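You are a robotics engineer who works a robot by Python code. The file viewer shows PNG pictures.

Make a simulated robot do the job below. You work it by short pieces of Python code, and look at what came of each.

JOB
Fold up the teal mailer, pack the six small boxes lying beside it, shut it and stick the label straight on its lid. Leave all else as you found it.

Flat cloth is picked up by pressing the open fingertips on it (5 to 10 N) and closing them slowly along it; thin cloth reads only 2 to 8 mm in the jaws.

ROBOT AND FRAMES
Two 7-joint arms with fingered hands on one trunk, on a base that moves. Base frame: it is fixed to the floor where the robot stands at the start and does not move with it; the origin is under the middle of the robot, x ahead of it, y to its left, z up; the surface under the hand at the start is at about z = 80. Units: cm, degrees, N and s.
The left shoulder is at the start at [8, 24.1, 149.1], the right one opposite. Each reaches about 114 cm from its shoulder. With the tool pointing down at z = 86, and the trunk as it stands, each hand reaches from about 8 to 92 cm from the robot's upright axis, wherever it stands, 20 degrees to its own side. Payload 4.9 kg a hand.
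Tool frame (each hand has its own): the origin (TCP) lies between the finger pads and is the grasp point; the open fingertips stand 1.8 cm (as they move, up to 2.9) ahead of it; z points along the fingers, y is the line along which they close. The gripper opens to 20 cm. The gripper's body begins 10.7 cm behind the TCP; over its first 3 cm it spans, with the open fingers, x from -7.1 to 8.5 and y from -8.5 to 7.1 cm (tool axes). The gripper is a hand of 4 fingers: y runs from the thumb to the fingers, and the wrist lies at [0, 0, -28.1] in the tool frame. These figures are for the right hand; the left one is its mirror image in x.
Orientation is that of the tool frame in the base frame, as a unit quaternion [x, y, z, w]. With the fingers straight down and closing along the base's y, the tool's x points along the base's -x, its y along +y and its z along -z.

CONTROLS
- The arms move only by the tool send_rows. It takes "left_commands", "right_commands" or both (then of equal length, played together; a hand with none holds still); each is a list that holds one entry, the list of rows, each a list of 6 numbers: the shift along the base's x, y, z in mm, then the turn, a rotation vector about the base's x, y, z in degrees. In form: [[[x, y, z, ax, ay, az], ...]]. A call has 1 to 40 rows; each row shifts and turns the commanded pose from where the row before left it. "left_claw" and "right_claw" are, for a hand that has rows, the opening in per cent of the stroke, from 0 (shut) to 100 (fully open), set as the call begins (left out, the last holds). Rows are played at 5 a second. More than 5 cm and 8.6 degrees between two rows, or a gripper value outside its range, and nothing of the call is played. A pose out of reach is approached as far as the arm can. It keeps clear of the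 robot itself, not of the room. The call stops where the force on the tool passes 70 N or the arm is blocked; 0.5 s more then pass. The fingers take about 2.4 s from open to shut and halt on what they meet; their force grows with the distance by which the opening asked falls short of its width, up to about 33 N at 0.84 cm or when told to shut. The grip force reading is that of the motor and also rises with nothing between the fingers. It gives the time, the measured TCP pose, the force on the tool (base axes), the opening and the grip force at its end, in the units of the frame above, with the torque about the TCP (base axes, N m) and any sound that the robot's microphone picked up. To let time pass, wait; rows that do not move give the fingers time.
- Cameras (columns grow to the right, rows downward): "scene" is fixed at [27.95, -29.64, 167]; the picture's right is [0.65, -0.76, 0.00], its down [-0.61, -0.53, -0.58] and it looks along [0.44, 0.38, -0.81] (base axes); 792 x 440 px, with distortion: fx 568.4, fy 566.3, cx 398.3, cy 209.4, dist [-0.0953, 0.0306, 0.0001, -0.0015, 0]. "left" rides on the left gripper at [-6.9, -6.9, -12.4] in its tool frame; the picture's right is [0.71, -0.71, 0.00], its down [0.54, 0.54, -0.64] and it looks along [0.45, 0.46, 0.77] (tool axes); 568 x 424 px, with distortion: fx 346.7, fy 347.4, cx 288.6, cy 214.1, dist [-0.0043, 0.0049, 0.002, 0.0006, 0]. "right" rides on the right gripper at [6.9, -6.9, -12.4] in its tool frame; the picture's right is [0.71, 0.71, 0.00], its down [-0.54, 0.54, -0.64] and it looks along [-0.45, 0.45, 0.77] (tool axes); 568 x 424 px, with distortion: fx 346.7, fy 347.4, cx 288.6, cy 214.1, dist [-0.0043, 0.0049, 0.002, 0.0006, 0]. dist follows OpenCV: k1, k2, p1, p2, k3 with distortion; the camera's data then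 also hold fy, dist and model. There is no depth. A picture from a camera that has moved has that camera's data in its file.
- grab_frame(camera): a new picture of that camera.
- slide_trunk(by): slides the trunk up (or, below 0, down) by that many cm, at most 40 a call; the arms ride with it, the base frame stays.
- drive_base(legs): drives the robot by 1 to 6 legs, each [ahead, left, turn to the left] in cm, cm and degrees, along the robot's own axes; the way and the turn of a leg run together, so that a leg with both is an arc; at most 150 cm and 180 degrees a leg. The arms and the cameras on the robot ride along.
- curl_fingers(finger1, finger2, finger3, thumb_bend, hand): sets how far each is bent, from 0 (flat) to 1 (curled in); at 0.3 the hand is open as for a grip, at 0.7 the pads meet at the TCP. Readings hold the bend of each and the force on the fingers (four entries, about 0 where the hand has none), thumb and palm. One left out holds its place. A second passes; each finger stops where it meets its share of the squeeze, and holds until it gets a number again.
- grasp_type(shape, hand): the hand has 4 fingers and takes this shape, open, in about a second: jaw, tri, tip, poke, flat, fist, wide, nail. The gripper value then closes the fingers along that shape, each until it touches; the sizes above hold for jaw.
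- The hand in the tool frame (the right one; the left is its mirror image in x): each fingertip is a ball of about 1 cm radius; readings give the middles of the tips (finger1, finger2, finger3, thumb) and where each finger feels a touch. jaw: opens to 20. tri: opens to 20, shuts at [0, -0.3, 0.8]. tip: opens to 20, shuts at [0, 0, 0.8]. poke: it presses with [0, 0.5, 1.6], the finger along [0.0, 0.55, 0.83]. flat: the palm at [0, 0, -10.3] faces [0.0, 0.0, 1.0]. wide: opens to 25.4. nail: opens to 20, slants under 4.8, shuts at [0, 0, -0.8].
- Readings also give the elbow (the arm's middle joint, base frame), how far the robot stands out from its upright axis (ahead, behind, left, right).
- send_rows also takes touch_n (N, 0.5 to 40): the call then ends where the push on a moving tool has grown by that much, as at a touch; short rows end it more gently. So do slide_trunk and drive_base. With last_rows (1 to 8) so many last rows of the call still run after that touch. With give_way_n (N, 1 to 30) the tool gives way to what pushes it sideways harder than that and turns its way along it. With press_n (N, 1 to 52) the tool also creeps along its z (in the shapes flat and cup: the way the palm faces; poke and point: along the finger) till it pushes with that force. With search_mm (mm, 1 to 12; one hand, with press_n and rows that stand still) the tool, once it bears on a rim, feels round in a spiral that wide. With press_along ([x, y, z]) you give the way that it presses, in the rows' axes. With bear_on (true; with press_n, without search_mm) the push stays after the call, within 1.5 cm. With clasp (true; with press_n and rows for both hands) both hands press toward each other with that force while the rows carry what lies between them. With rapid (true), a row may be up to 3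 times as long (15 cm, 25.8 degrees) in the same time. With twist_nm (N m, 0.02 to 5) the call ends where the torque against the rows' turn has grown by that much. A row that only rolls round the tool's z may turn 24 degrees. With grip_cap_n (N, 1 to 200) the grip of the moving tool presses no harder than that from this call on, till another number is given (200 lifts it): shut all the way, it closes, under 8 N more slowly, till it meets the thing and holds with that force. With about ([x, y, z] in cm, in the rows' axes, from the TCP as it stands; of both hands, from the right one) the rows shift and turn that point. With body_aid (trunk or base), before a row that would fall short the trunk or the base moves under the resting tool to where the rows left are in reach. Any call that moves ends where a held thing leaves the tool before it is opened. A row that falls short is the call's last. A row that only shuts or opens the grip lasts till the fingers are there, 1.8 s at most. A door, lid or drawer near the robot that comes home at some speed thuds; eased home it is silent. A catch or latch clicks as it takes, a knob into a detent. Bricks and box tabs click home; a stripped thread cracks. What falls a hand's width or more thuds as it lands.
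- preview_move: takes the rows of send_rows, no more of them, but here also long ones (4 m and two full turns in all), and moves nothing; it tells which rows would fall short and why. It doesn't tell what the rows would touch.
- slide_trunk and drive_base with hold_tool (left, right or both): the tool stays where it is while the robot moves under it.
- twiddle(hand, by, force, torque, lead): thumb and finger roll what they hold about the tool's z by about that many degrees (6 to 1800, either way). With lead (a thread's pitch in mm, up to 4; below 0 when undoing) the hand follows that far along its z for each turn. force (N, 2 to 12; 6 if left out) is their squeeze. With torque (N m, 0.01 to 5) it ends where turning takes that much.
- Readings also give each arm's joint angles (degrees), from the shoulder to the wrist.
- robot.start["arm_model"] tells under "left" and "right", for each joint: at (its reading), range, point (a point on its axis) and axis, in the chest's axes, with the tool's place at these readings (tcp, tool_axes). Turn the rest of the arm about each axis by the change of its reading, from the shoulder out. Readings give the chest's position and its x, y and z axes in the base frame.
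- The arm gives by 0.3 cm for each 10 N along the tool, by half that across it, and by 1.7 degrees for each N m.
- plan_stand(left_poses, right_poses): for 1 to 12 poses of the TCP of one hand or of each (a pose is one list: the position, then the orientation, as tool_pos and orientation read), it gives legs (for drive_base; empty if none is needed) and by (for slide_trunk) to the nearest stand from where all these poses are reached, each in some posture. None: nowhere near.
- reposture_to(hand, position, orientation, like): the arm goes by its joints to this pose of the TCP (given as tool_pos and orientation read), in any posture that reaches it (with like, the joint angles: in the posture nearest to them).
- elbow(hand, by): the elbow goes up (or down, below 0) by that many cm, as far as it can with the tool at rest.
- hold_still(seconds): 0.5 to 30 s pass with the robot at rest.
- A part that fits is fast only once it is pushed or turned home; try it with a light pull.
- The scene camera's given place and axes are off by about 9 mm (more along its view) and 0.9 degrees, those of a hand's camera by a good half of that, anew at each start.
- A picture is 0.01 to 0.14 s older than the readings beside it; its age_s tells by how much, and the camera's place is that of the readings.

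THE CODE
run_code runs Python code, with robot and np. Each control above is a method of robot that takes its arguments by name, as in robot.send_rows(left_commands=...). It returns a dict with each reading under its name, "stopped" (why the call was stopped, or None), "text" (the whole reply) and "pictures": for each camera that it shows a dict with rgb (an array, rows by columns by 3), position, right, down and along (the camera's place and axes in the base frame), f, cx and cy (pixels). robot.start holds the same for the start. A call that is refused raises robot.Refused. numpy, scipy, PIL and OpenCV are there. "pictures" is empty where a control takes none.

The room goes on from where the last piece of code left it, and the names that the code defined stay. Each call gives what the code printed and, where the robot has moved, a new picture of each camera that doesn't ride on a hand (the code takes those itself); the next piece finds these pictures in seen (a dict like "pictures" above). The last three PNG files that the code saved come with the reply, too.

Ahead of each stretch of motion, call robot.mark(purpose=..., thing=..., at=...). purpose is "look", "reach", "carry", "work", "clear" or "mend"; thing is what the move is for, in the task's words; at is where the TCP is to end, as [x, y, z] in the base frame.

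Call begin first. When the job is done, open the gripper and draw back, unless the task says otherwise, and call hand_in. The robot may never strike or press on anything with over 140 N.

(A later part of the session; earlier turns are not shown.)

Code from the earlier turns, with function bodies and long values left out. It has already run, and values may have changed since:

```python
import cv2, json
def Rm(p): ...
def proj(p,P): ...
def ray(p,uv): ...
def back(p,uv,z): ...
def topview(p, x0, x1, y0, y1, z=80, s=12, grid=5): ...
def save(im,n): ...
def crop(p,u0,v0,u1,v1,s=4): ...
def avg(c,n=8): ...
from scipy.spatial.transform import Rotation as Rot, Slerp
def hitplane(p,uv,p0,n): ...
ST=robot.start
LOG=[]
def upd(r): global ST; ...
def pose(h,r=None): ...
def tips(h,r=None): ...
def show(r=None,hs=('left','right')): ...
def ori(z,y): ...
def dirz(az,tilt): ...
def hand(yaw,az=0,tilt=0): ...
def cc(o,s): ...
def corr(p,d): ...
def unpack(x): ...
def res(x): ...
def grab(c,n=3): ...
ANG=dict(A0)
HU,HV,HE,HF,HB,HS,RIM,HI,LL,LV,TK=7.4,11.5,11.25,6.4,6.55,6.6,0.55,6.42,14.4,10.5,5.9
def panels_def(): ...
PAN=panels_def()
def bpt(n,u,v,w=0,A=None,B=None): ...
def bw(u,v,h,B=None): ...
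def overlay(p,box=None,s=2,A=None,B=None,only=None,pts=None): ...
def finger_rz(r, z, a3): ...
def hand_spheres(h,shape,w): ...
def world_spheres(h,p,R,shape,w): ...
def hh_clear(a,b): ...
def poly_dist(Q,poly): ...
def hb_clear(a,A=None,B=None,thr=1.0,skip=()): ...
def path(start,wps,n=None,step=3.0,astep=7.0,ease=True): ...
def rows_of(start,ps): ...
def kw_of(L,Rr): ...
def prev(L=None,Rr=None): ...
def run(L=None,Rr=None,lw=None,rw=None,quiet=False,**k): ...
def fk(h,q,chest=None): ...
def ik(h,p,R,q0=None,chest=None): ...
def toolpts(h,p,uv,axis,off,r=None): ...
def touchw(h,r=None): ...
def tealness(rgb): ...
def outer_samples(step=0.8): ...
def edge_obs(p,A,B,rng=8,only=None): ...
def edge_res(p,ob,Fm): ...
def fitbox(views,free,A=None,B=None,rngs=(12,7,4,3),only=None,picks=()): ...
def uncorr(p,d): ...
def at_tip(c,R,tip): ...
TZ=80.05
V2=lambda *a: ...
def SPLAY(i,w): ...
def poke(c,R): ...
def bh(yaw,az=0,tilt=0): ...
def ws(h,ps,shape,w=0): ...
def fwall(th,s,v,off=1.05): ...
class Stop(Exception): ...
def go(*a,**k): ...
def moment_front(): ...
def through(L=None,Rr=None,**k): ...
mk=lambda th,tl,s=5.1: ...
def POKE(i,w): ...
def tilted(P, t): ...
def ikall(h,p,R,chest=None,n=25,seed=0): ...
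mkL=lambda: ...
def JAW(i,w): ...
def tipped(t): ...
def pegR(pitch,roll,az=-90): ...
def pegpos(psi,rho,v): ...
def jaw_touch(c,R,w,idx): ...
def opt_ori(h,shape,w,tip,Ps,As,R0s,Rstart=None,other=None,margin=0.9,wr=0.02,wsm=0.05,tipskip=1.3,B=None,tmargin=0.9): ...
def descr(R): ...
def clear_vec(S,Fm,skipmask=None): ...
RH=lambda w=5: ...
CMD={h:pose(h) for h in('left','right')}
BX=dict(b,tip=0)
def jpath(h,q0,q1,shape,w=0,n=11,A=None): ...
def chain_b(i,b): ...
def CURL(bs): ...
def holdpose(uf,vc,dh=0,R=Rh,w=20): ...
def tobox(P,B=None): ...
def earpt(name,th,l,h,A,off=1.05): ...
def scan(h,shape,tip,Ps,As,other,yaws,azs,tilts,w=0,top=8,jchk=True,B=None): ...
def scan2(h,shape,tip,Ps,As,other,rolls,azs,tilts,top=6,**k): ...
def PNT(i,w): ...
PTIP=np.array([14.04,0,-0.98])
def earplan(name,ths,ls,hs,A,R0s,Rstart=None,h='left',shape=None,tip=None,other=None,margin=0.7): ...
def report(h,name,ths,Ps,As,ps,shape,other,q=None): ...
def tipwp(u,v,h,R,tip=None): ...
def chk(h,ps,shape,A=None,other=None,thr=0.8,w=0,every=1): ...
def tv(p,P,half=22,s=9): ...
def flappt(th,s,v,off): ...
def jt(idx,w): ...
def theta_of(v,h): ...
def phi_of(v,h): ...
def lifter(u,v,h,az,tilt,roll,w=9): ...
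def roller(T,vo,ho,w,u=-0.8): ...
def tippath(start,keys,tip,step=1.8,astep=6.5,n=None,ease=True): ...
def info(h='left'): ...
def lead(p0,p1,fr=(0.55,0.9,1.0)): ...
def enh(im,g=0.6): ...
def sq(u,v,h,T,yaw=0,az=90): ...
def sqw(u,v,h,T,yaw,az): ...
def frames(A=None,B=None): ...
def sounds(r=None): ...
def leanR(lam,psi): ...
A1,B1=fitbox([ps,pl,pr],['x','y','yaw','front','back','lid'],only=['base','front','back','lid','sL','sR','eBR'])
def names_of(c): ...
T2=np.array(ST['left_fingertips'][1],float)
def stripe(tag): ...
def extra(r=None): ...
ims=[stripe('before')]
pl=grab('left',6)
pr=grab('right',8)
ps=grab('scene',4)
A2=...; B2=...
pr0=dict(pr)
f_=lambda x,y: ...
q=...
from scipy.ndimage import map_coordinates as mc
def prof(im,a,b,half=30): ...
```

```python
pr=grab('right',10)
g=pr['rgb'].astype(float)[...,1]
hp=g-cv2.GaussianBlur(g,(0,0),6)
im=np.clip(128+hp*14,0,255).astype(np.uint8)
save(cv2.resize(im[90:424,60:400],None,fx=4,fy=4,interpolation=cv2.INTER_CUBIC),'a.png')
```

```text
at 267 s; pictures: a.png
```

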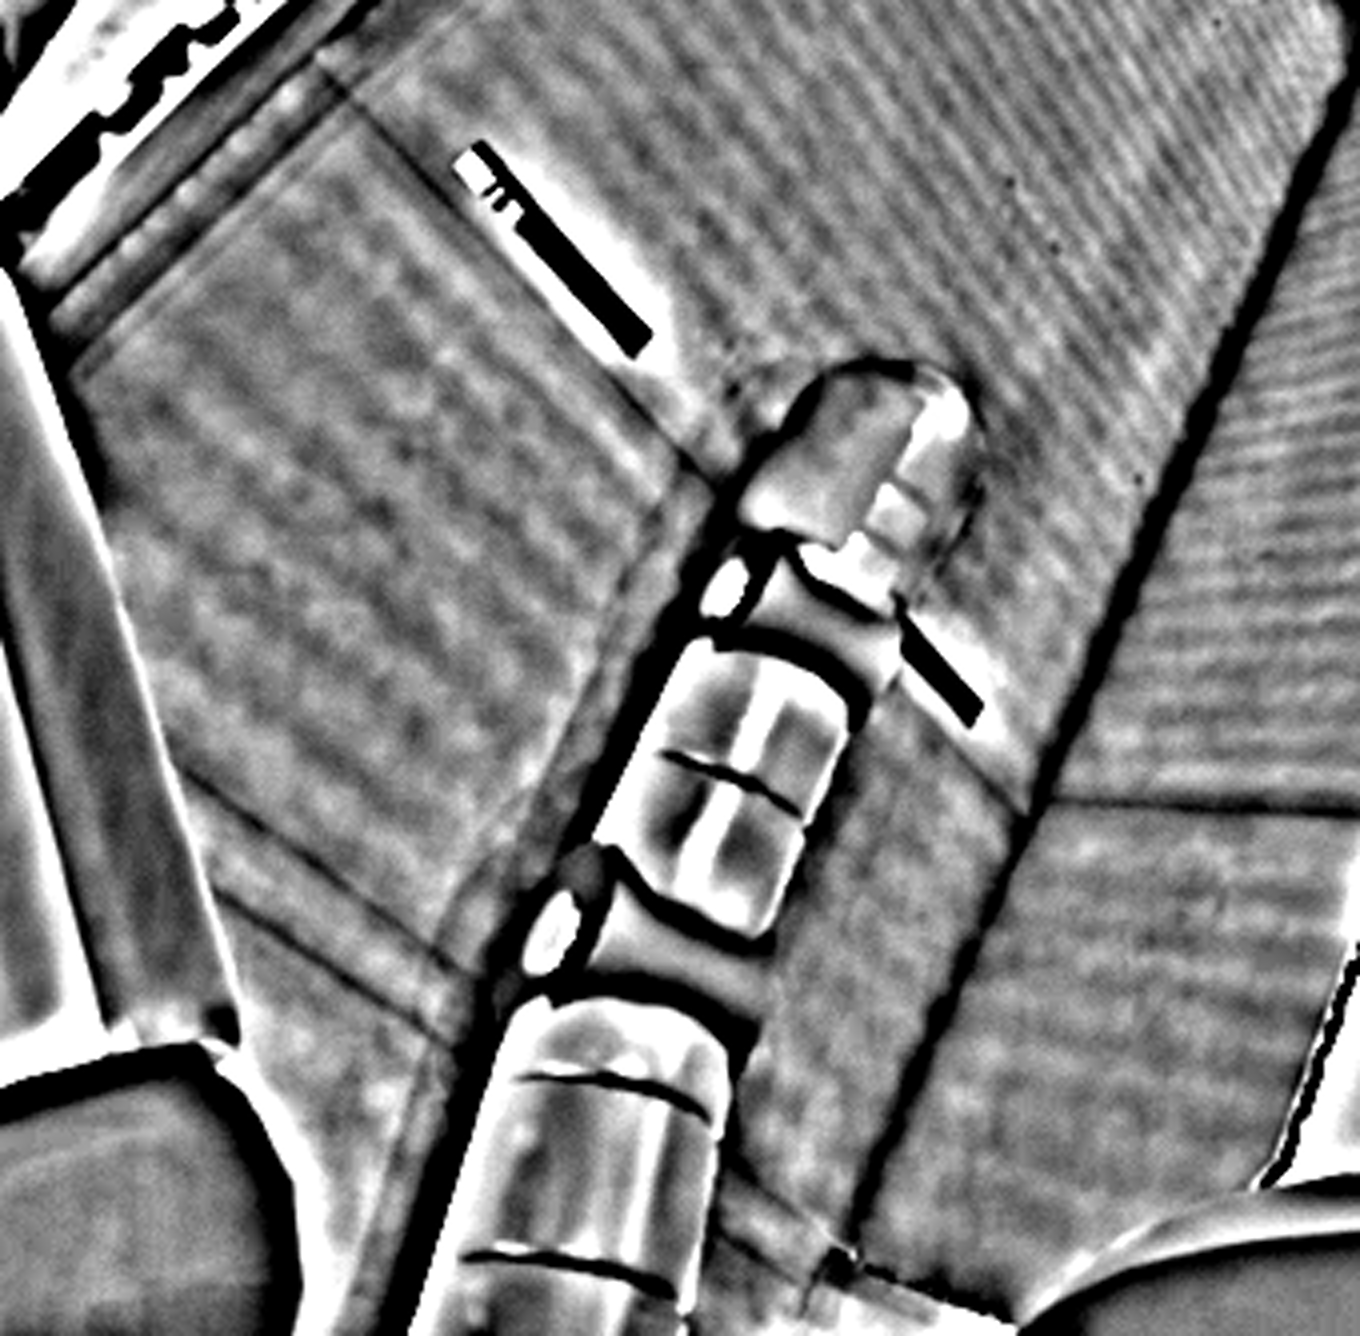

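```python
_frames2=frames
def frames(A=None,B=None):
    B=B or BX; Fm=_frames2(A,B); t=B.get('pitch',0)
    if t:
        a=np.radians(B['yaw']); Rt=Rot.from_rotvec(np.radians(t)*np.array([-np.sin(a),np.cos(a),0])).as_matrix(); o=bw(HU,0,0,B)
        Fm={n:(Rt@R,Rt@(p-o)+o) for n,(R,p) in Fm.items()}
    return Fm
ONLY=['base','front','back','lid','sL','sR','eBR','tuck','dustL','dustR','r2R','r1R']
pk=[(pl,'sL',(-7.5,11.5,0),np.array([745,318])/2-.25),(pl,'sL',(-7.5,18.1,0),np.array([638,643])/2-.25),(ps,'r2R',(-6.82,-25.07,0),np.array([120+602/4,50+1143/4])-.4)]
A2,B2=fitbox([ps,pl,pr],['x','y','yaw','pitch','back','front','lid','sR'],A=dict(ANG,sL=90,front=90,back=90,lid=0),B=dict(BX,x=51.9,y=33.6,yaw=-5,roll=0,pitch=5),only=ONLY,picks=pk,rngs=(12,7,4,3))
R_,t_=frames(A2,B2)['base']
f_=lambda x,y:np.array([60+(x+.5)/4-.5,90+(y+.5)/4-.5])
for k,v in dict(far0=(483,140),far1=(655,337),near0=(452,165),near1=(636,360),cr0=(320,68),cr1=(640,415),cr2=(1020,810),far2=(985,705),near2=(972,729),r1a=(190,775),r1b=(440,955),r2a=(220,890),r2b=(430,1035),r1c=(790,1205),r2c=(760,1255)).items():
    P_=hitplane(pr,f_(*v),t_+R_[:,2]*0.12,R_[:,2]); print(k,((P_-t_)@R_).round(2))
save(overlay(ps,(120,50,360,350),4,A2,B2),'a.png'); save(overlay(pl,None,2,A2,B2,only=['front','sL','r1L','r2L']),'b.png')
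```

```text
{'x': (51.44, 0.04), 'y': (33.4, 0.04), 'yaw': (-4.77, 0.1), 'pitch': (8.22, 0.23), 'back': (90.24, 0.45), 'front': (85.33, 1.35), 'lid': (1.06, 0.61), 'sR': (2.57, 0.63)} [85, 16, 8] med 0.48
far0 [[ -5.37 -10.03   0.12]]
far1 [[ -2.19 -10.05   0.12]]
near0 [[ -5.41 -10.59   0.12]]
near1 [[ -2.19 -10.5    0.12]]
cr0 [[ -7.07 -11.01   0.12]]
cr1 [[ -1.7  -11.01   0.12]]
cr2 [[  7.37 -10.8    0.12]]
far2 [[ 5.73 -9.97  0.12]]
near2 [[  5.7  -10.45   0.12]]
r1a [[ -3.13 -17.52   0.12]]
r1b [[  0.22 -17.5    0.12]]
r2a [[ -2.18 -18.19   0.12]]
r2b [[  0.65 -18.19   0.12]]
r1c [[  6.47 -17.44   0.12]]
r2c [[  6.37 -18.12   0.12]]
at 267 s; pictures: a.png, b.png
```

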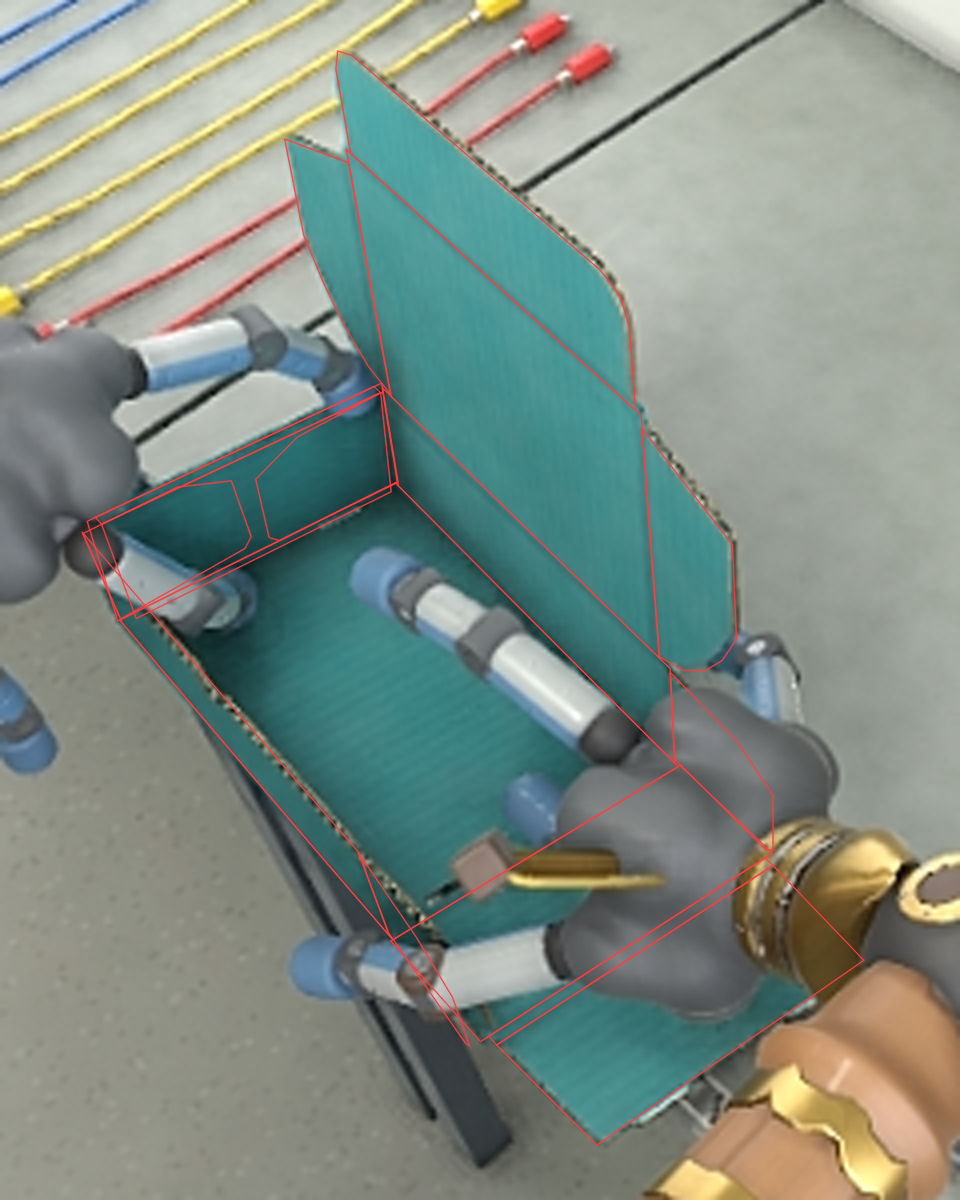

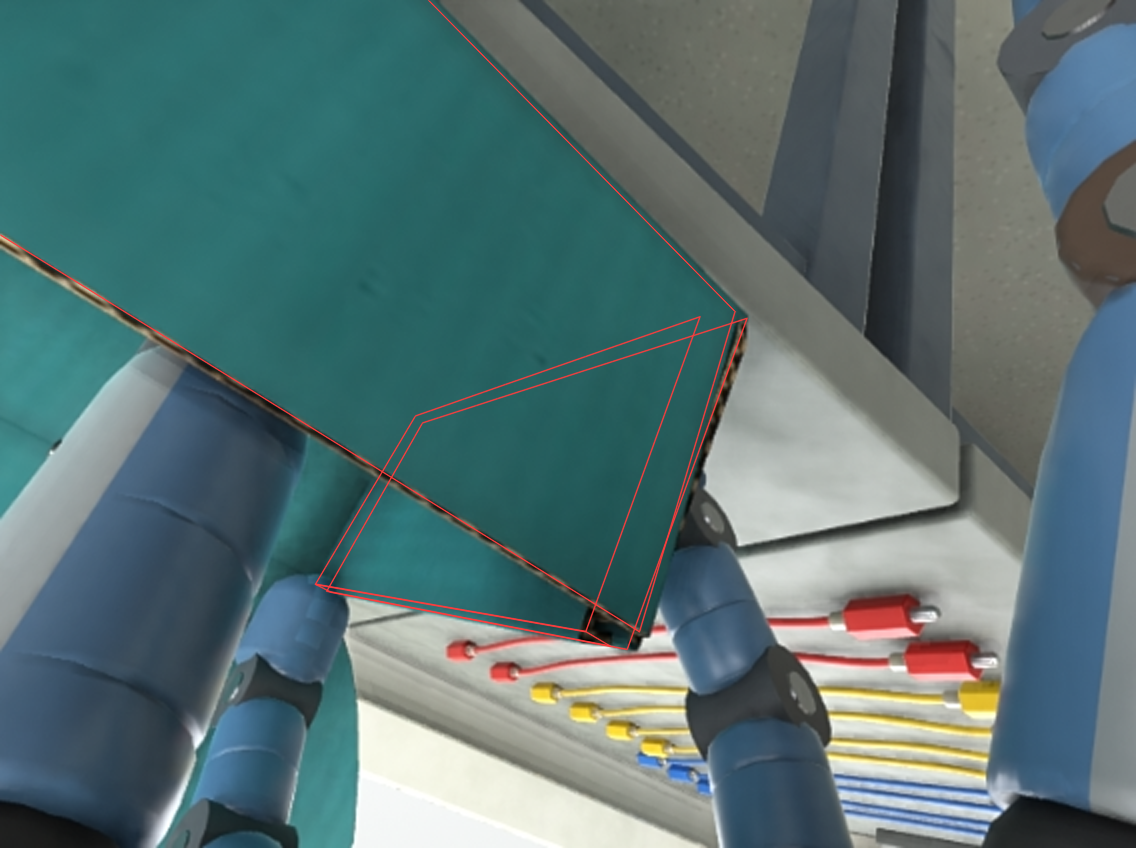

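```python
np.set_printoptions(linewidth=200)
def lin(v): return (np.asarray(v)/255.)**(2.2/0.8)*1000
for im,(a,b),(s0,s1),(w0,w1) in [(ims[0],((246,315),(292,385)),((223,283),(227,289)),((130,135),(200,245))),(ims[2],((268,310),(305,385)),((250,270),(253,277)),((180,115),(235,235)))]:
    for nm,(p,q) in (('tab',(a,b)),):
        s,c=prof(im,p,q,30); print(nm); print(s[::2]); print(c[:,::2].round(0).astype(int))
    a=np.array(a,float); b=np.array(b,float)
    for t0,t1 in ((-0.52,-0.44),(1.34,1.42),(-2.2,-0.9)):
        s,c=prof(im,a+(b-a)*t0,a+(b-a)*t1,30); print('t',t0,c[1,::2].round(0).astype(int))
```

```text
tab
[-30 -28 -26 -24 -22 -20 -18 -16 -14 -12 -10  -8  -6  -4  -2   0   2   4   6   8  10  12  14  16  18  20  22  24  26  28  30]
[[ 48  46  45  43  42  42  42  41  38  35  36  44  59  79  95 102  98  85  65  44  29  21  17  16  16  16  16  16  15  15  15]
 [110 107 105 102 100  98  96  92  86  79  75  77  87 103 117 123 121 111  96  83  75  73  74  76  78  79  80  80  81  81  81]
 [110 108 105 103 100  98  96  93  87  80  76  78  89 104 118 125 123 114 100  87  80  78  79  81  83  85  86  86  86  86  86]]
t -0.52 [114 111 109 106 104 101  99  96  92  86  77  66  55  44  38  37  40  46  53  59  66  72  78  81  83  84  85  85  85  85  86]
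t 1.34 [102 100  98  96  93  91  89  86  80  71  61  51  43  40  42  46  52  58  62  66  70  73  75  76  78  78  79  79  79  79  80]
t -2.2 [100  98  96  93  91  88  86  84  82  79  76  72  69  65  62  59  57  55  53  53  56  61  68  74  78  80  81  82  83  83  84]
tab
[-30 -28 -26 -24 -22 -20 -18 -16 -14 -12 -10  -8  -6  -4  -2   0   2   4   6   8  10  12  14  16  18  20  22  24  26  28  30]
[[ 45  44  42  41  40  38  37  36  35  36  40  50  64  80  94 100  96  83  65  45  29  19  16  15  15  15  15  15  14  14  15]
 [107 105 103 101  98  96  93  90  86  84  83  87  96 108 118 123 119 110  96  83  74  71  72  75  77  78  79  80  80  80  81]
 [108 106 104 102  99  97  94  91  88  85  85  89  98 110 120 125 122 112  99  86  78  75  77  79  82  83  84  84  84  85  85]]
t -0.52 [113 111 109 105 102  98  93  88  84  80  74  66  57  48  40  36  37  43  50  59  67  74  79  83  86  87  87  87  87  87  87]
t 1.34 [100  99  97  94  91  89  86  83  79  75  71  65  60  55  51  49  49  50  52  55  60  65  68  71  73  74  75  76  76  76  76]
t -2.2 [97 95 93 90 88 85 82 79 75 72 68 64 61 58 55 54 53 53 54 57 62 67 71 75 78 79 80 81 81 82 82]
at 267 s; pictures: none, as the robot has not moved
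```

```python
BX.update(B2); BX['pitch']=0
T1=np.array([-1.9,0.2,0.75]); c1=tips('left')[0]
Pu=at_tip(c1+[0.7,0.0,0.5],bh(-1.0,-1.0,39),T1)
print(tobox(Pu[0]+Pu[1].apply(T2)).round(2),tobox(c1+[.7,0,.5]).round(2), hb_clear(ws('left',Pu,CURL([.66,.445,.63,.3])),thr=.7))
through(tippath(CMD['left'],[Pu],T1,n=7))
info(); extra(); print(ST['left_fingertips'])
pl=grab('left',4); pr=grab('right',4); ps=grab('scene',3)
ims.append(stripe('all free')); save(np.hstack(ims[-2:]),'c.png'); save(enh(crop(pl,0,0,568,424,2),0.8),'b.png')
```

```text
[ 3.73 11.06  8.28] [-2.16  9.28  3.63] {'front:f1.0': 0.58, 'front:f1.1': 0.68, 'sL:f2.2': 0.34, 'r1L:f2.2': 0.28, 'r2L:f1.2': 0.63, 'r2L:f2.2': 0.29}
t 269.0 stopped: None
left pos [49.41 44.86 83.75] z [ 0.6  -0.07 -0.8 ] y [ 0.8  -0.08  0.6 ] F [0.2, 0.2, 0.0] w 10.15 fingers ff [1.5, 0.0, 1.4, 0.0, 0.2, 0.0]
   q [56.0, 58.0, -139.6, 118.0, -3.9, -69.7, 94.6] elb [27.85, 84.42, 122.79] tips [[49.77, 43.05, 83.39], [56.96, 43.99, 89.0], [50.62, 46.92, 83.41], [40.89, 45.74, 76.3]]
  + left_touch [[-1.02, -0.06, 0.8], None, [1.29, 0.57, 0.94], None]
  + left joints allow a turn about the tool's z of [290.0, -120.0]
269.0 stop None w 10.15 F [0.2, 0.2, 0.0] ff [1.5, 0.0, 1.4, 0.0, 0.2, 0.0] tips [[-2.46, 9.48, 3.34], [4.62, 11.02, 8.95], [-1.94, 13.41, 3.36], [-11.54, 11.42, -3.75]] | other [-0.3, 0.5, -0.5] [0.1, 0.1, 0.0, 0.0, 0.1, 0.0]
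   extra: []
[[-1.76, 0.22, 0.63], [-0.09, 9.23, 0.37], [2.18, 0.59, 0.85], [0.01, -11.32, 0.81]]
at 269 s; pictures: scene, c.png, b.png
```

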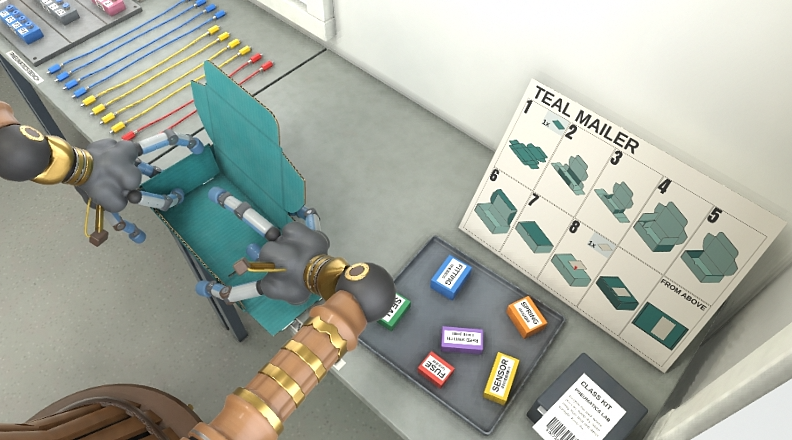

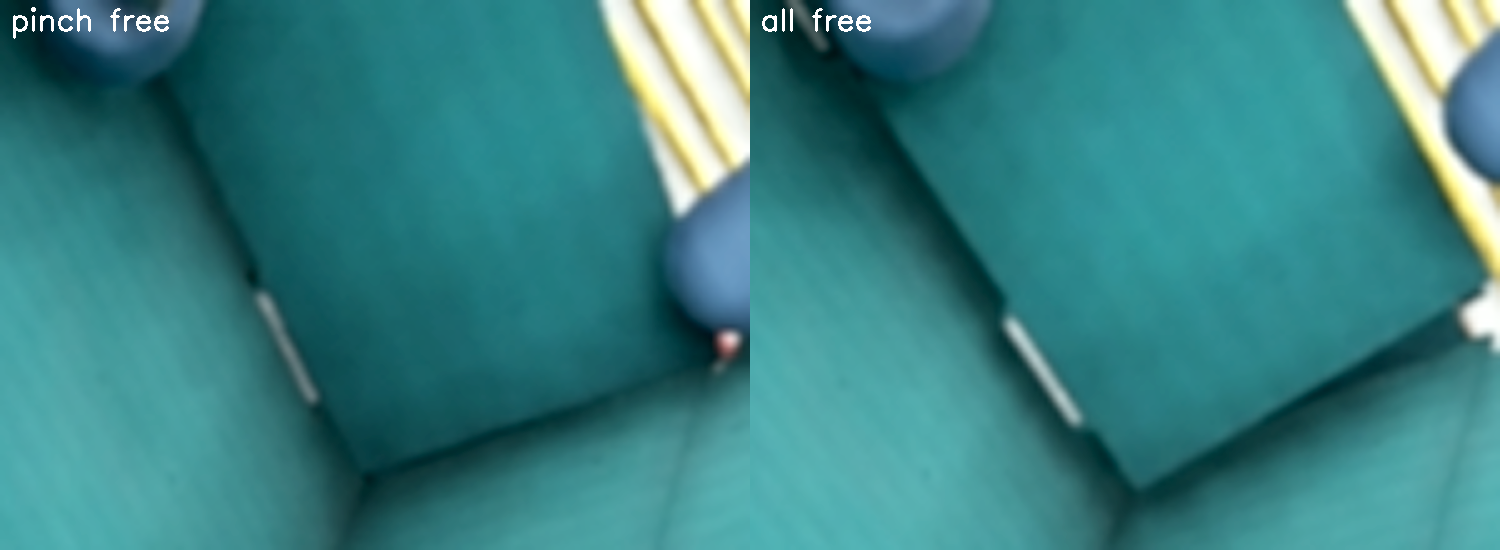

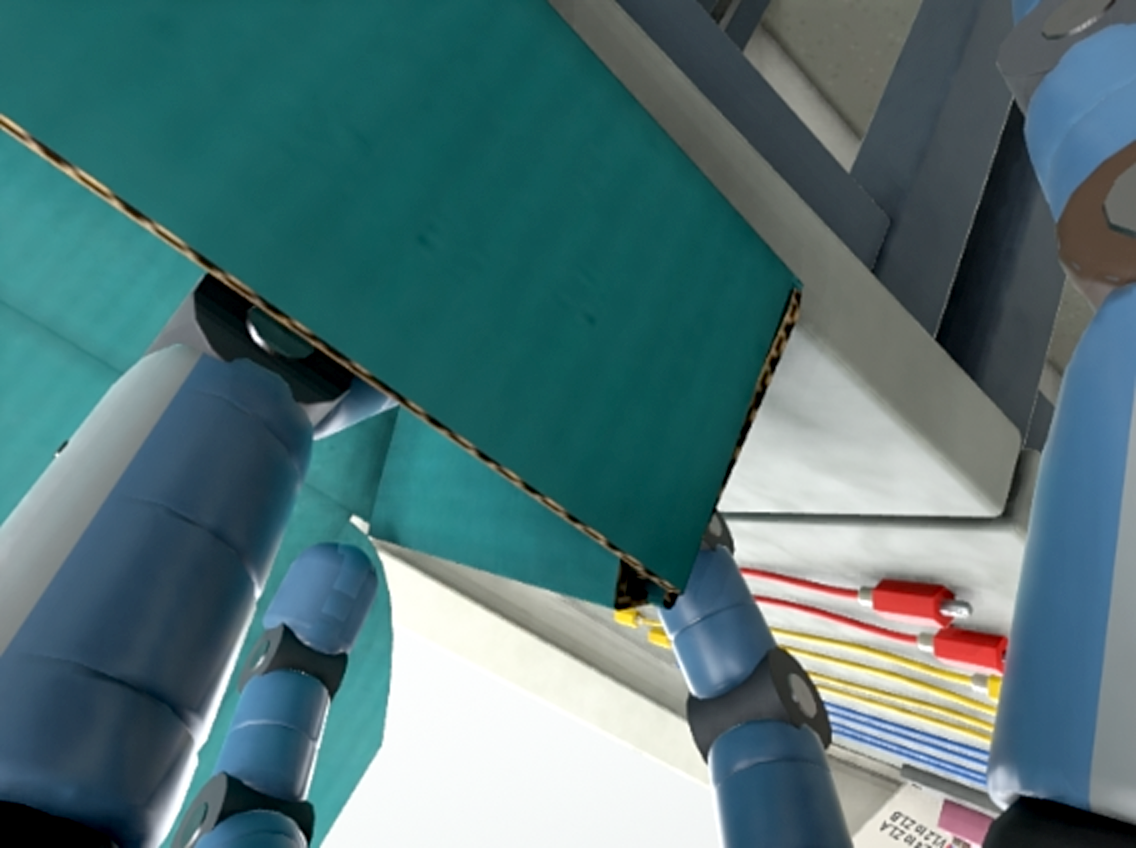

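```python
def l2(v): return (np.asarray(v)/255.)**(2.2/0.8)*1000
for im,(a,b) in [(ims[0],((246,315),(292,385))),(ims[2],((268,310),(305,385))),(ims[3],((270,335),(318,407)))]:
    s,c=prof(im,a,b,24); r_=l2(c[0]); g_=l2(c[1]); 
    wh=r_-0.045*g_; print(c[0,::3].round(0),c[1,::3].round(0),'white',wh[10:-10].sum().round(0),'wall G',g_[-1].round(1))
A2,B2=fitbox([ps,pl,pr],['x','y','yaw','back','front','lid','sR','sL'],A=dict(ANG,sL=85,front=84,back=84,lid=0),B=dict(BX,roll=0,pitch=0),only=ONLY,rngs=(12,7,4,3))
save(overlay(ps,(120,50,360,350),4,A2,B2),'a.png'); save(overlay(pl,None,2,A2,B2,only=['front','sL','r1L','r2L']),'b.png'); save(overlay(pr,None,2,A2,B2),'c.png')
print(PTIP)
```

```text
[ 43.  42.  42.  40.  35.  38.  59.  88. 102.  92.  65.  36.  21.  16.  16.  16.  16.] [102.  99.  96.  89.  79.  75.  87. 110. 123. 116.  96.  79.  73.  75.  78.  80.  80.] white 673.0 wall G 42.0
[ 41.  39.  37.  36.  36.  44.  64.  88. 100.  90.  65.  37.  19.  15.  15.  15.  15.] [101.  97.  93.  88.  84.  85.  96. 113. 123. 115.  96.  78.  71.  73.  77.  78.  80.] white 661.0 wall G 40.8
[ 19.  14.  10.  12.  35.  80. 126. 160. 166. 144. 103.  64.  44.  40.  40.  39.  39.] [ 68.  63.  58.  57.  72. 108. 151. 183. 192. 175. 144. 119. 111. 114. 117. 119. 120.] white 3013.0 wall G 125.3
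{'x': (52.09, 0.07), 'y': (33.92, 0.05), 'yaw': (-4.22, 0.11), 'back': (83.52, 0.76), 'front': (84.0, 100.0), 'lid': (-0.79, 0.85), 'sR': (2.52, 0.74), 'sL': (82.95, 1.5)} [80, 14, 10] med 0.26
[14.04  0.   -0.98]
at 269 s; pictures: a.png, b.png, c.png
```

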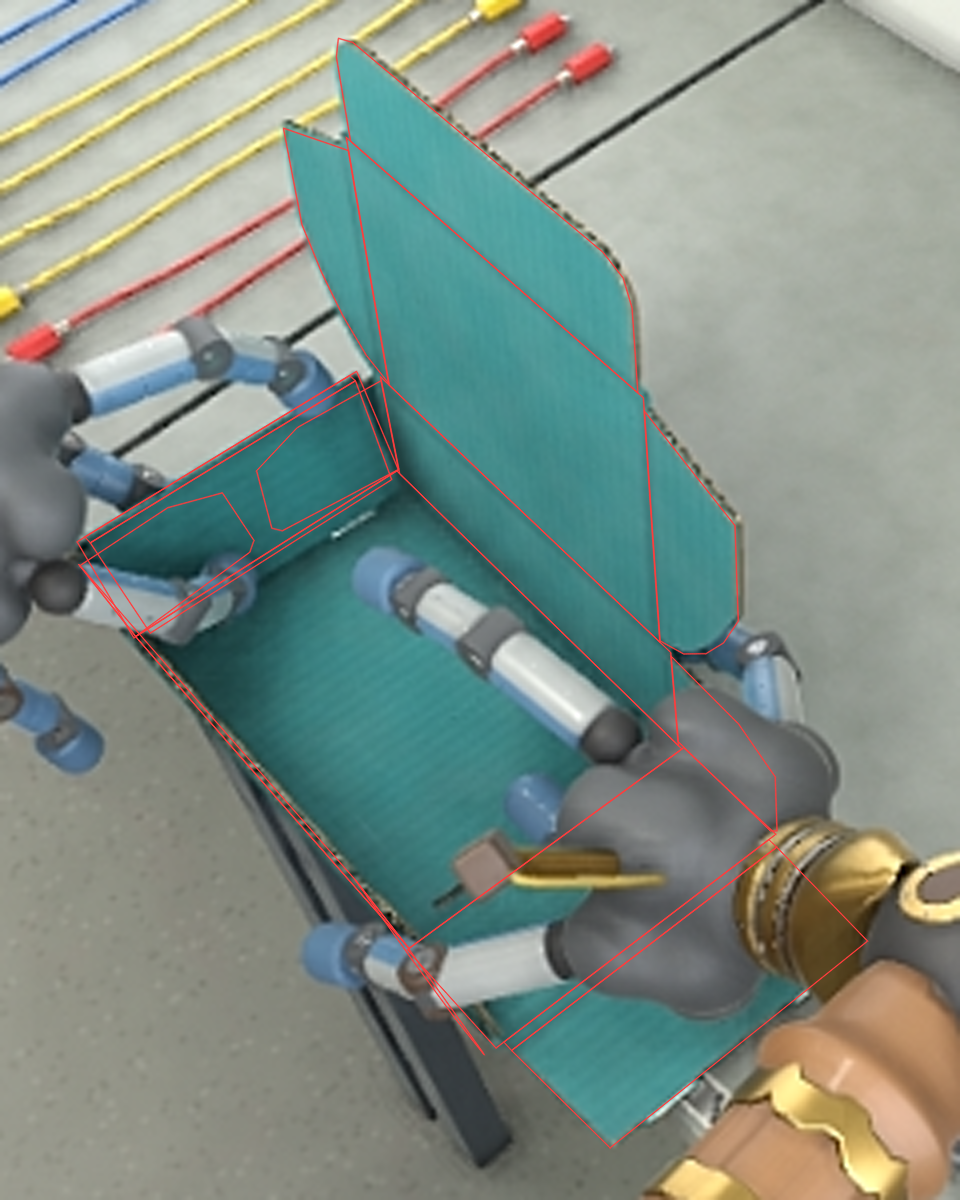

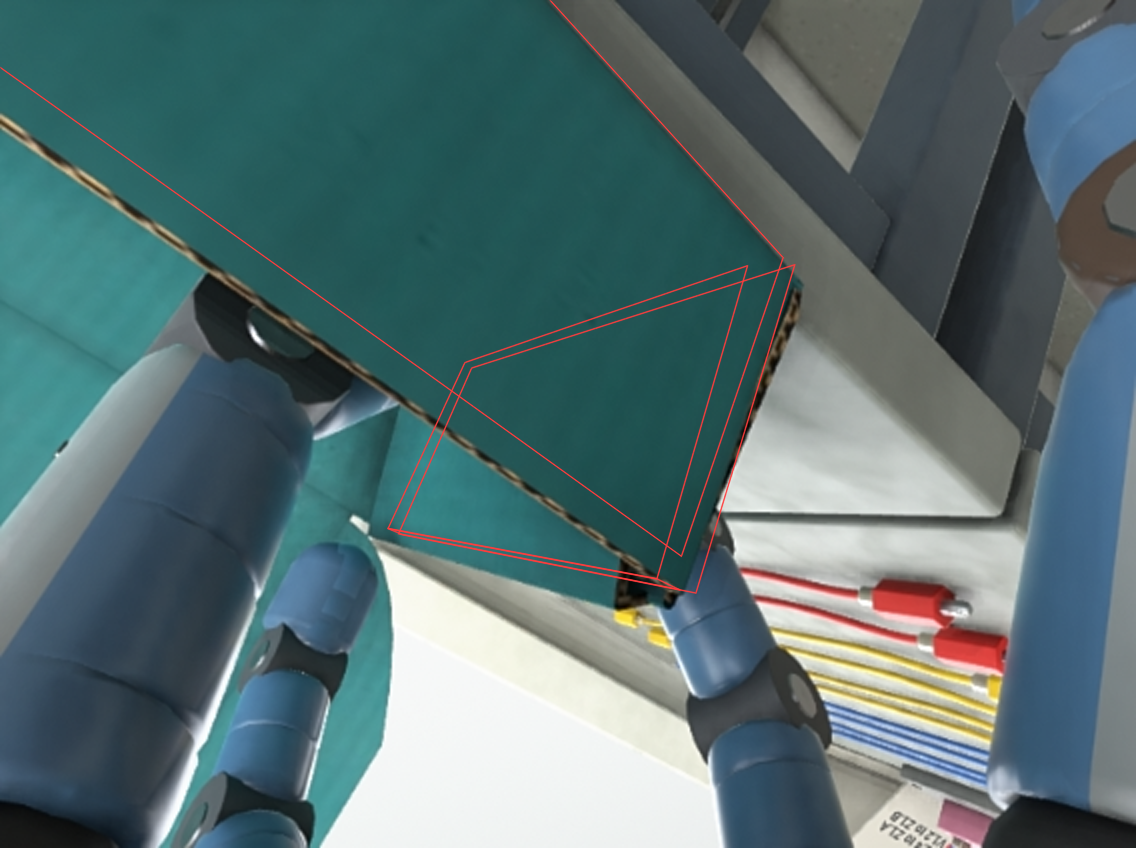

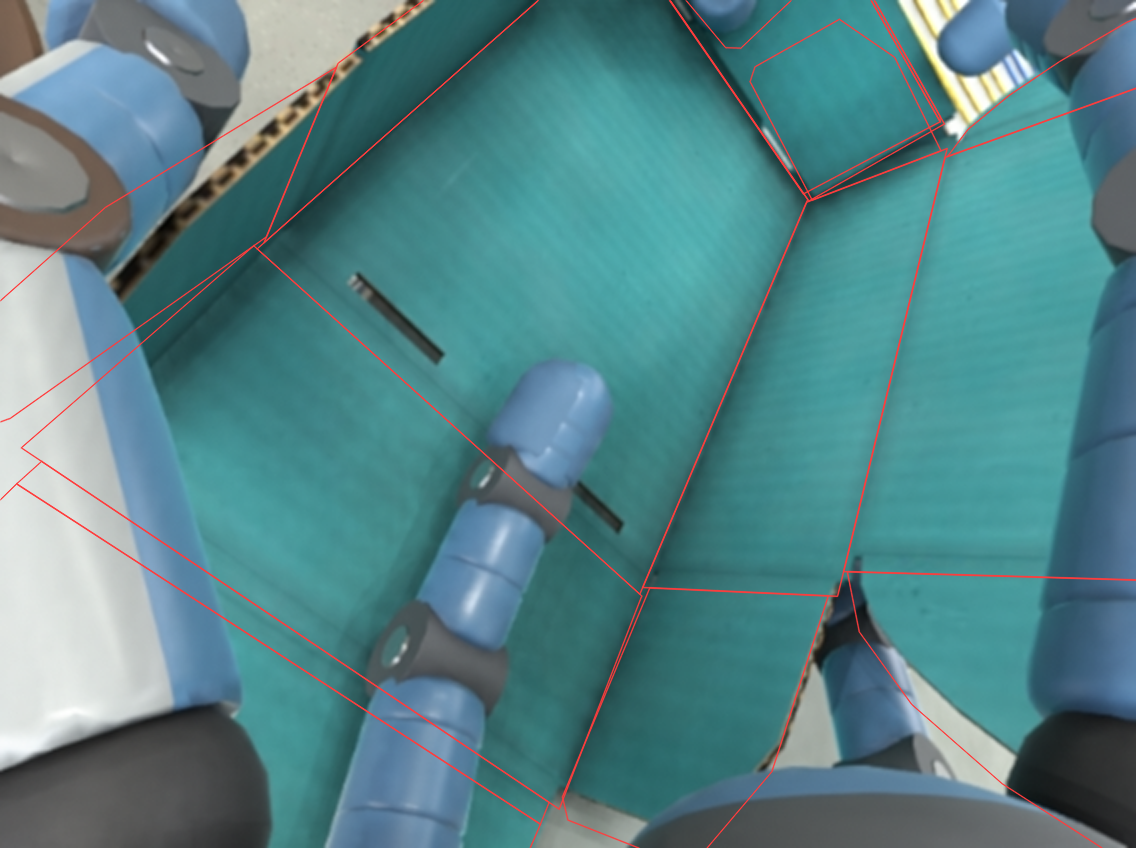

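```python
BX.update(B2); BX.update(x=51.7,y=33.8,roll=0,pitch=0)
ANG.update(front=90,back=90,lid=0,sL=90,r1L=65,r2L=115,eFR=15,sR=2)
# rim is 0.68 wide
PAN['r1L']=('sL',(0,18.1),(1,0),[(-7.1,18.1),(7.1,18.1),(7.1,18.78),(-7.1,18.78)])
PAN['r2L']=('r1L',(0,18.78),(1,0),[(-7.1,18.78),(7.1,18.78),(6.82,25.1),(-6.82,25.1)])
PAN['r1R']=('sR',(0,-18.1),(-1,0),[(-7.1,-18.1),(7.1,-18.1),(7.1,-18.78),(-7.1,-18.78)])
PAN['r2R']=('r1R',(0,-18.78),(-1,0),[(-7.1,-18.78),(7.1,-18.78),(6.82,-25.1),(-6.82,-25.1)])
def Lpin(yaw,lean,roll,u,h=2.0):
    a=np.radians(BX['yaw']); eu=np.array([np.cos(a),np.sin(a),0]); ev=np.array([-np.sin(a),np.cos(a),0])
    R=Rot.from_rotvec(-eu*np.radians(roll))*Rot.from_rotvec(-ev*np.radians(lean))*bh(yaw)
    return at_tip(bw(u,9.85,h),R,np.array([-1.3,0,.85]))
def Rpt(yaw,tilt,fw,u,r,h=8.2):
    a=np.radians(BX['yaw']); eu=np.array([np.cos(a),np.sin(a),0]); ev=np.array([-np.sin(a),np.cos(a),0])
    R=Rot.from_rotvec(eu*np.radians(tilt))*Rot.from_rotvec(-ev*np.radians(fw))*bh(yaw)
    return at_tip(bw(u,10.75,h),R,np.array([r,0,.8]))
print(Lpin(0,30,20,-2)[1].apply([0,0,1]),Rpt(0,-15,0,2,11)[1].apply([0,0,1]))
res=[]
for yaw,lean,roll in [(0,30,25),(10,25,20),(10,20,25),(5,20,30),(15,25,15),(15,15,25),(0,25,30)]:
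    for b2 in (.3,.42,.55):
        PL_=Lpin(yaw,lean,roll,-2.2); SL=ws('left',PL_,CURL([.69,b2,.69,.3]))
        c=hb_clear(SL,thr=.5,skip=('f1.2','f3.2'))
        o=[]
        for ry,rt,fw,u,r in [(-17,-15,0,2.5,11),(-10,-15,5,2.5,11),(0,-15,8,2.0,11),(-17,-8,0,2.5,11)]:
            SR=ws('right',Rpt(ry,rt,fw,u,r),CURL([.3,.68,.68,.68])); o.append(hh_clear(SL,SR)[0])
        print(yaw,lean,roll,b2,c,o)
for ry,rt,fw,u,r in [(-17,-15,0,2.5,11),(-10,-15,5,2.5,11),(0,-15,8,2.0,11),(-17,-8,0,2.5,11)]:
    print(hb_clear(ws('right',Rpt(ry,rt,fw,u,r),CURL([.3,.68,.68,.68])),thr=1.2,skip=('f1.2',)))
```

```text
[ 0.48 -0.33 -0.81] [-0.02 -0.26 -0.97]
0 30 25 0.3 {'dustL:f2.1': 0.09, 'dustL:f2.2': 0.07, 'table:f3.1': 0.21} [np.float64(1.3), np.float64(1.3), np.float64(1.37), np.float64(1.6)]
0 30 25 0.42 {'eBL:f2.2': 0.36, 'sL:f2.2': 0.11, 'table:f3.1': 0.21} [np.float64(1.22), np.float64(1.26), np.float64(1.44), np.float64(1.44)]
0 30 25 0.55 {'eBL:f2.2': -0.33, 'sL:f2.1': 0.36, 'sL:f2.2': -0.58, 'r2L:f2.2': 0.04, 'table:f3.1': 0.21} [np.float64(0.93), np.float64(0.93), np.float64(0.91), np.float64(0.93)]
10 25 20 0.3 {'table:f3.1': 0.39} [np.float64(1.06), np.float64(0.95), np.float64(1.6), np.float64(2.02)]
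10 25 20 0.42 {'table:f3.1': 0.39} [np.float64(1.06), np.float64(0.95), np.float64(1.6), np.float64(2.02)]
10 25 20 0.55 {'eBL:f2.2': 0.11, 'sL:f2.2': -0.14, 'r2L:f2.2': 0.47, 'table:f3.1': 0.39} [np.float64(1.06), np.float64(0.95), np.float64(1.6), np.float64(1.58)]
10 20 25 0.3 {'table:f3.1': 0.1} [np.float64(1.33), np.float64(1.53), np.float64(1.98), np.float64(2.34)]
10 20 25 0.42 {'table:f3.1': 0.1} [np.float64(1.33), np.float64(1.53), np.float64(1.98), np.float64(2.34)]
10 20 25 0.55 {'eBL:f2.2': 0.04, 'sL:f2.2': -0.21, 'r2L:f2.2': 0.41, 'table:f3.1': 0.1} [np.float64(1.33), np.float64(1.53), np.float64(1.98), np.float64(2.16)]
5 20 30 0.3 {'r1L:f1.1': 0.47, 'r2L:f1.1': 0.46, 'table:f3.1': -0.2} [np.float64(2.5), np.float64(2.3), np.float64(2.81), np.float64(3.0)]
5 20 30 0.42 {'sL:f2.2': 0.31, 'r1L:f1.1': 0.47, 'r2L:f1.1': 0.46, 'table:f3.1': -0.2} [np.float64(2.5), np.float64(2.3), np.float64(2.85), np.float64(2.81)]
5 20 30 0.55 {'eBL:f2.2': -0.24, 'sL:f2.2': -0.49, 'r1L:f1.1': 0.47, 'r2L:f1.1': 0.46, 'r2L:f2.2': 0.13, 'table:f3.1': -0.2} [np.float64(2.08), np.float64(2.08), np.float64(2.17), np.float64(2.08)]
15 25 15 0.3 {} [np.float64(0.25), np.float64(-0.04), np.float64(0.47), np.float64(1.05)]
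15 25 15 0.42 {} [np.float64(0.25), np.float64(-0.04), np.float64(0.47), np.float64(1.05)]
15 25 15 0.55 {'eBL:f2.2': 0.35, 'sL:f2.2': 0.1} [np.float64(0.25), np.float64(-0.04), np.float64(0.47), np.float64(1.05)]
15 15 25 0.3 {'table:f3.1': 0.14} [np.float64(0.8), np.float64(1.2), np.float64(1.99), np.float64(1.99)]
15 15 25 0.42 {'table:f3.1': 0.14} [np.float64(0.8), np.float64(1.2), np.float64(1.99), np.float64(1.99)]
15 15 25 0.55 {'eBL:f2.2': 0.21, 'sL:f2.2': -0.04, 'table:f3.1': 0.14} [np.float64(0.8), np.float64(1.2), np.float64(1.99), np.float64(1.99)]
0 25 30 0.3 {'dustL:f2.1': 0.38, 'dustL:f2.2': 0.48, 'table:f3.1': -0.14} [np.float64(1.98), np.float64(2.02), np.float64(2.2), np.float64(2.28)]
0 25 30 0.42 {'eBL:f2.2': 0.31, 'sL:f2.2': 0.06, 'table:f3.1': -0.14} [np.float64(2.04), np.float64(2.07), np.float64(2.26), np.float64(2.07)]
0 25 30 0.55 {'eBL:f2.2': -0.38, 'sL:f2.1': 0.47, 'sL:f2.2': -0.63, 'r2L:f2.2': -0.01, 'table:f3.1': -0.14} [np.float64(1.42), np.float64(1.42), np.float64(1.48), np.float64(1.42)]
{'tuck:body': 1.12}
{'lid:f2.0': 0.91, 'lid:f2.1': 1.01, 'tuck:body': 0.93}
{'lid:f2.0': -0.28, 'lid:f2.1': -0.18, 'lid:f2.2': 1.08, 'tuck:f2.0': 0.3, 'tuck:body': 0.22}
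{'tuck:body': 1.12}
at 269 s; pictures: none, as the robot has not moved
```

```python
PLp=Lpin(10,22,24,-2.0,2.35)
ql=tippath(CMD['left'],[PLp],np.array([0,0,.85]),n=7)
for k,s in enumerate(ql): print(k,hb_clear(ws('left',s,CURL([.67,.38,.65,.3])),thr=.3,skip=('f1.2','f3.2')))
prev(ql)
robot.mark(purpose='work',thing='front and back walls of the mailer',at=[float(x) for x in CMD['right'][0]])
upd(robot.curl_fingers(finger2=0.44,thumb_bend=0.42,hand='right')); info('right'); extra()
pl=grab('left',3); pr=grab('right',3); ps=grab('scene',3)
A2,B2=fitbox([ps,pl,pr],['x','y','yaw','back','front','lid','sL','pitch'],A=dict(ANG,sL=85),B=dict(BX,roll=0,pitch=0.5),only=ONLY,rngs=(12,7,4,3))
save(overlay(pl,None,2,A2,B2,only=['front','sL','r1L']),'b.png')
print(tobox(tips('left'),B2).round(2).tolist(),ST['left_finger forces'])
```

```text
0 {}
1 {'sL:f2.2': 0.17, 'r1L:f2.2': 0.09, 'r2L:f2.2': 0.11}
2 {'eBL:f2.2': 0.17, 'sL:f2.2': -0.29, 'r1L:f2.2': -0.29, 'r2L:f2.2': 0.19}
3 {'sL:f2.2': 0.12, 'r1L:f2.2': 0.18}
4 {}
5 {}
6 {'table:f3.1': 0.11}
every row is in reach
left fingertips at the last pose, as now bent (base frame): [[50.4, 43.6, 82.6], [58.6, 47.4, 84.1], [50.4, 47.0, 80.7], [39.4, 42.5, 78.9]]
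270.3 stop None w 11.87 F [-0.9, 0.9, 0.1] ff [0.0, 12.2, 0.0, 0.0, 12.8, 0.0] tips [[-0.24, -5.62, 14.47], [9.06, -9.04, 4.56], [0.62, -10.91, 3.71], [-6.95, -11.64, 4.55]] | other [-0.1, -0.6, -0.5] [1.4, 0.0, 0.1, 0.0, 0.0, 0.0]
   extra: []
{'x': (52.16, 0.07), 'y': (33.88, 0.05), 'yaw': (-2.9, 0.13), 'back': (94.07, 0.74), 'front': (73.62, 0.84), 'lid': (0.48, 0.77), 'sL': (76.81, 9.01), 'pitch': (3.66, 0.11)} [93, 15, 9] med 0.36
[[-2.6, 8.8, 3.19], [4.28, 10.32, 8.98], [-2.19, 13.07, 3.05], [-11.86, 11.25, -3.72]] [1.4, 0.0, 0.1, 0.0, 0.0, 0.0]
at 270 s; pictures: scene, b.png
```

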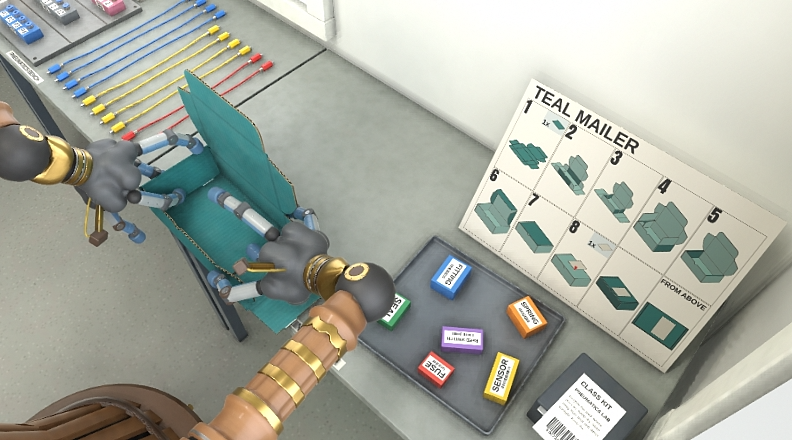

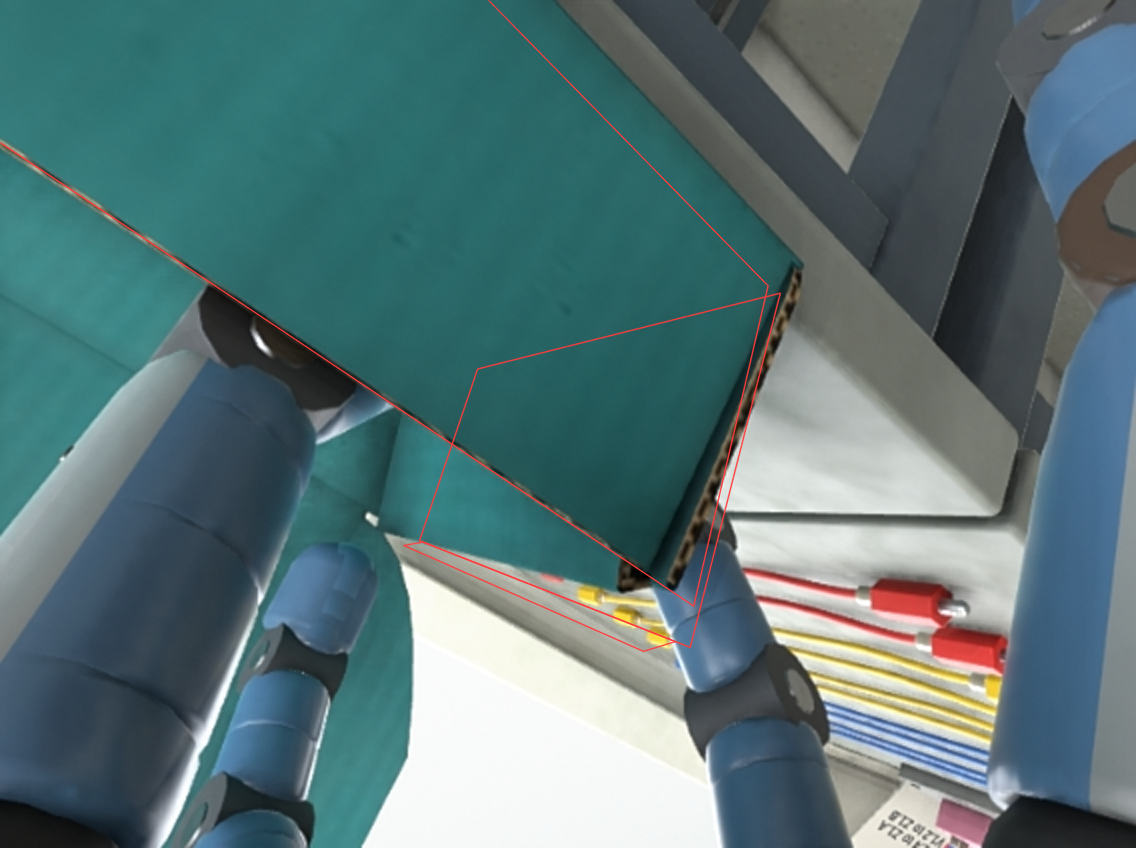

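```python
pk=[(pl,'sL',(-7.5,11.5,0),np.array([796,270])/2-.25),(pl,'sL',(-7.5,18.1,0),np.array([671,585])/2-.25)]
A2,B2=fitbox([ps,pl,pr],['x','y','yaw','back','front','lid','sL','pitch','roll'],A=dict(ANG,sL=85,front=92,back=92),B=dict(BX,x=51.9,roll=0.1,pitch=0.5),only=ONLY,rngs=(7,4,3),picks=pk)
save(overlay(pl,None,2,A2,B2,only=['front','sL','r1L']),'b.png'); save(overlay(ps,(120,50,360,350),4,A2,B2),'a.png')
print(tobox(tips('left'),B2).round(2).tolist(),tobox(tips('right'),B2).round(2).tolist())
```

```text
{'x': (52.27, 0.04), 'y': (34.05, 0.05), 'yaw': (-3.08, 0.11), 'back': (91.06, 0.41), 'front': (87.94, 1.34), 'lid': (0.34, 0.52), 'sL': (87.96, 0.34), 'pitch': (0.35, 0.23), 'roll': (-0.13, 0.15)} [77, 11, 10] med 0.44
[[-2.72, 8.62, 3.19], [4.15, 10.16, 8.98], [-2.32, 12.89, 3.05], [-11.99, 11.04, -3.72]] [[-0.9, -5.89, 14.47], [8.32, -9.5, 4.56], [-0.15, -11.2, 3.71], [-7.73, -11.78, 4.55]]
at 270 s; pictures: b.png, a.png
```

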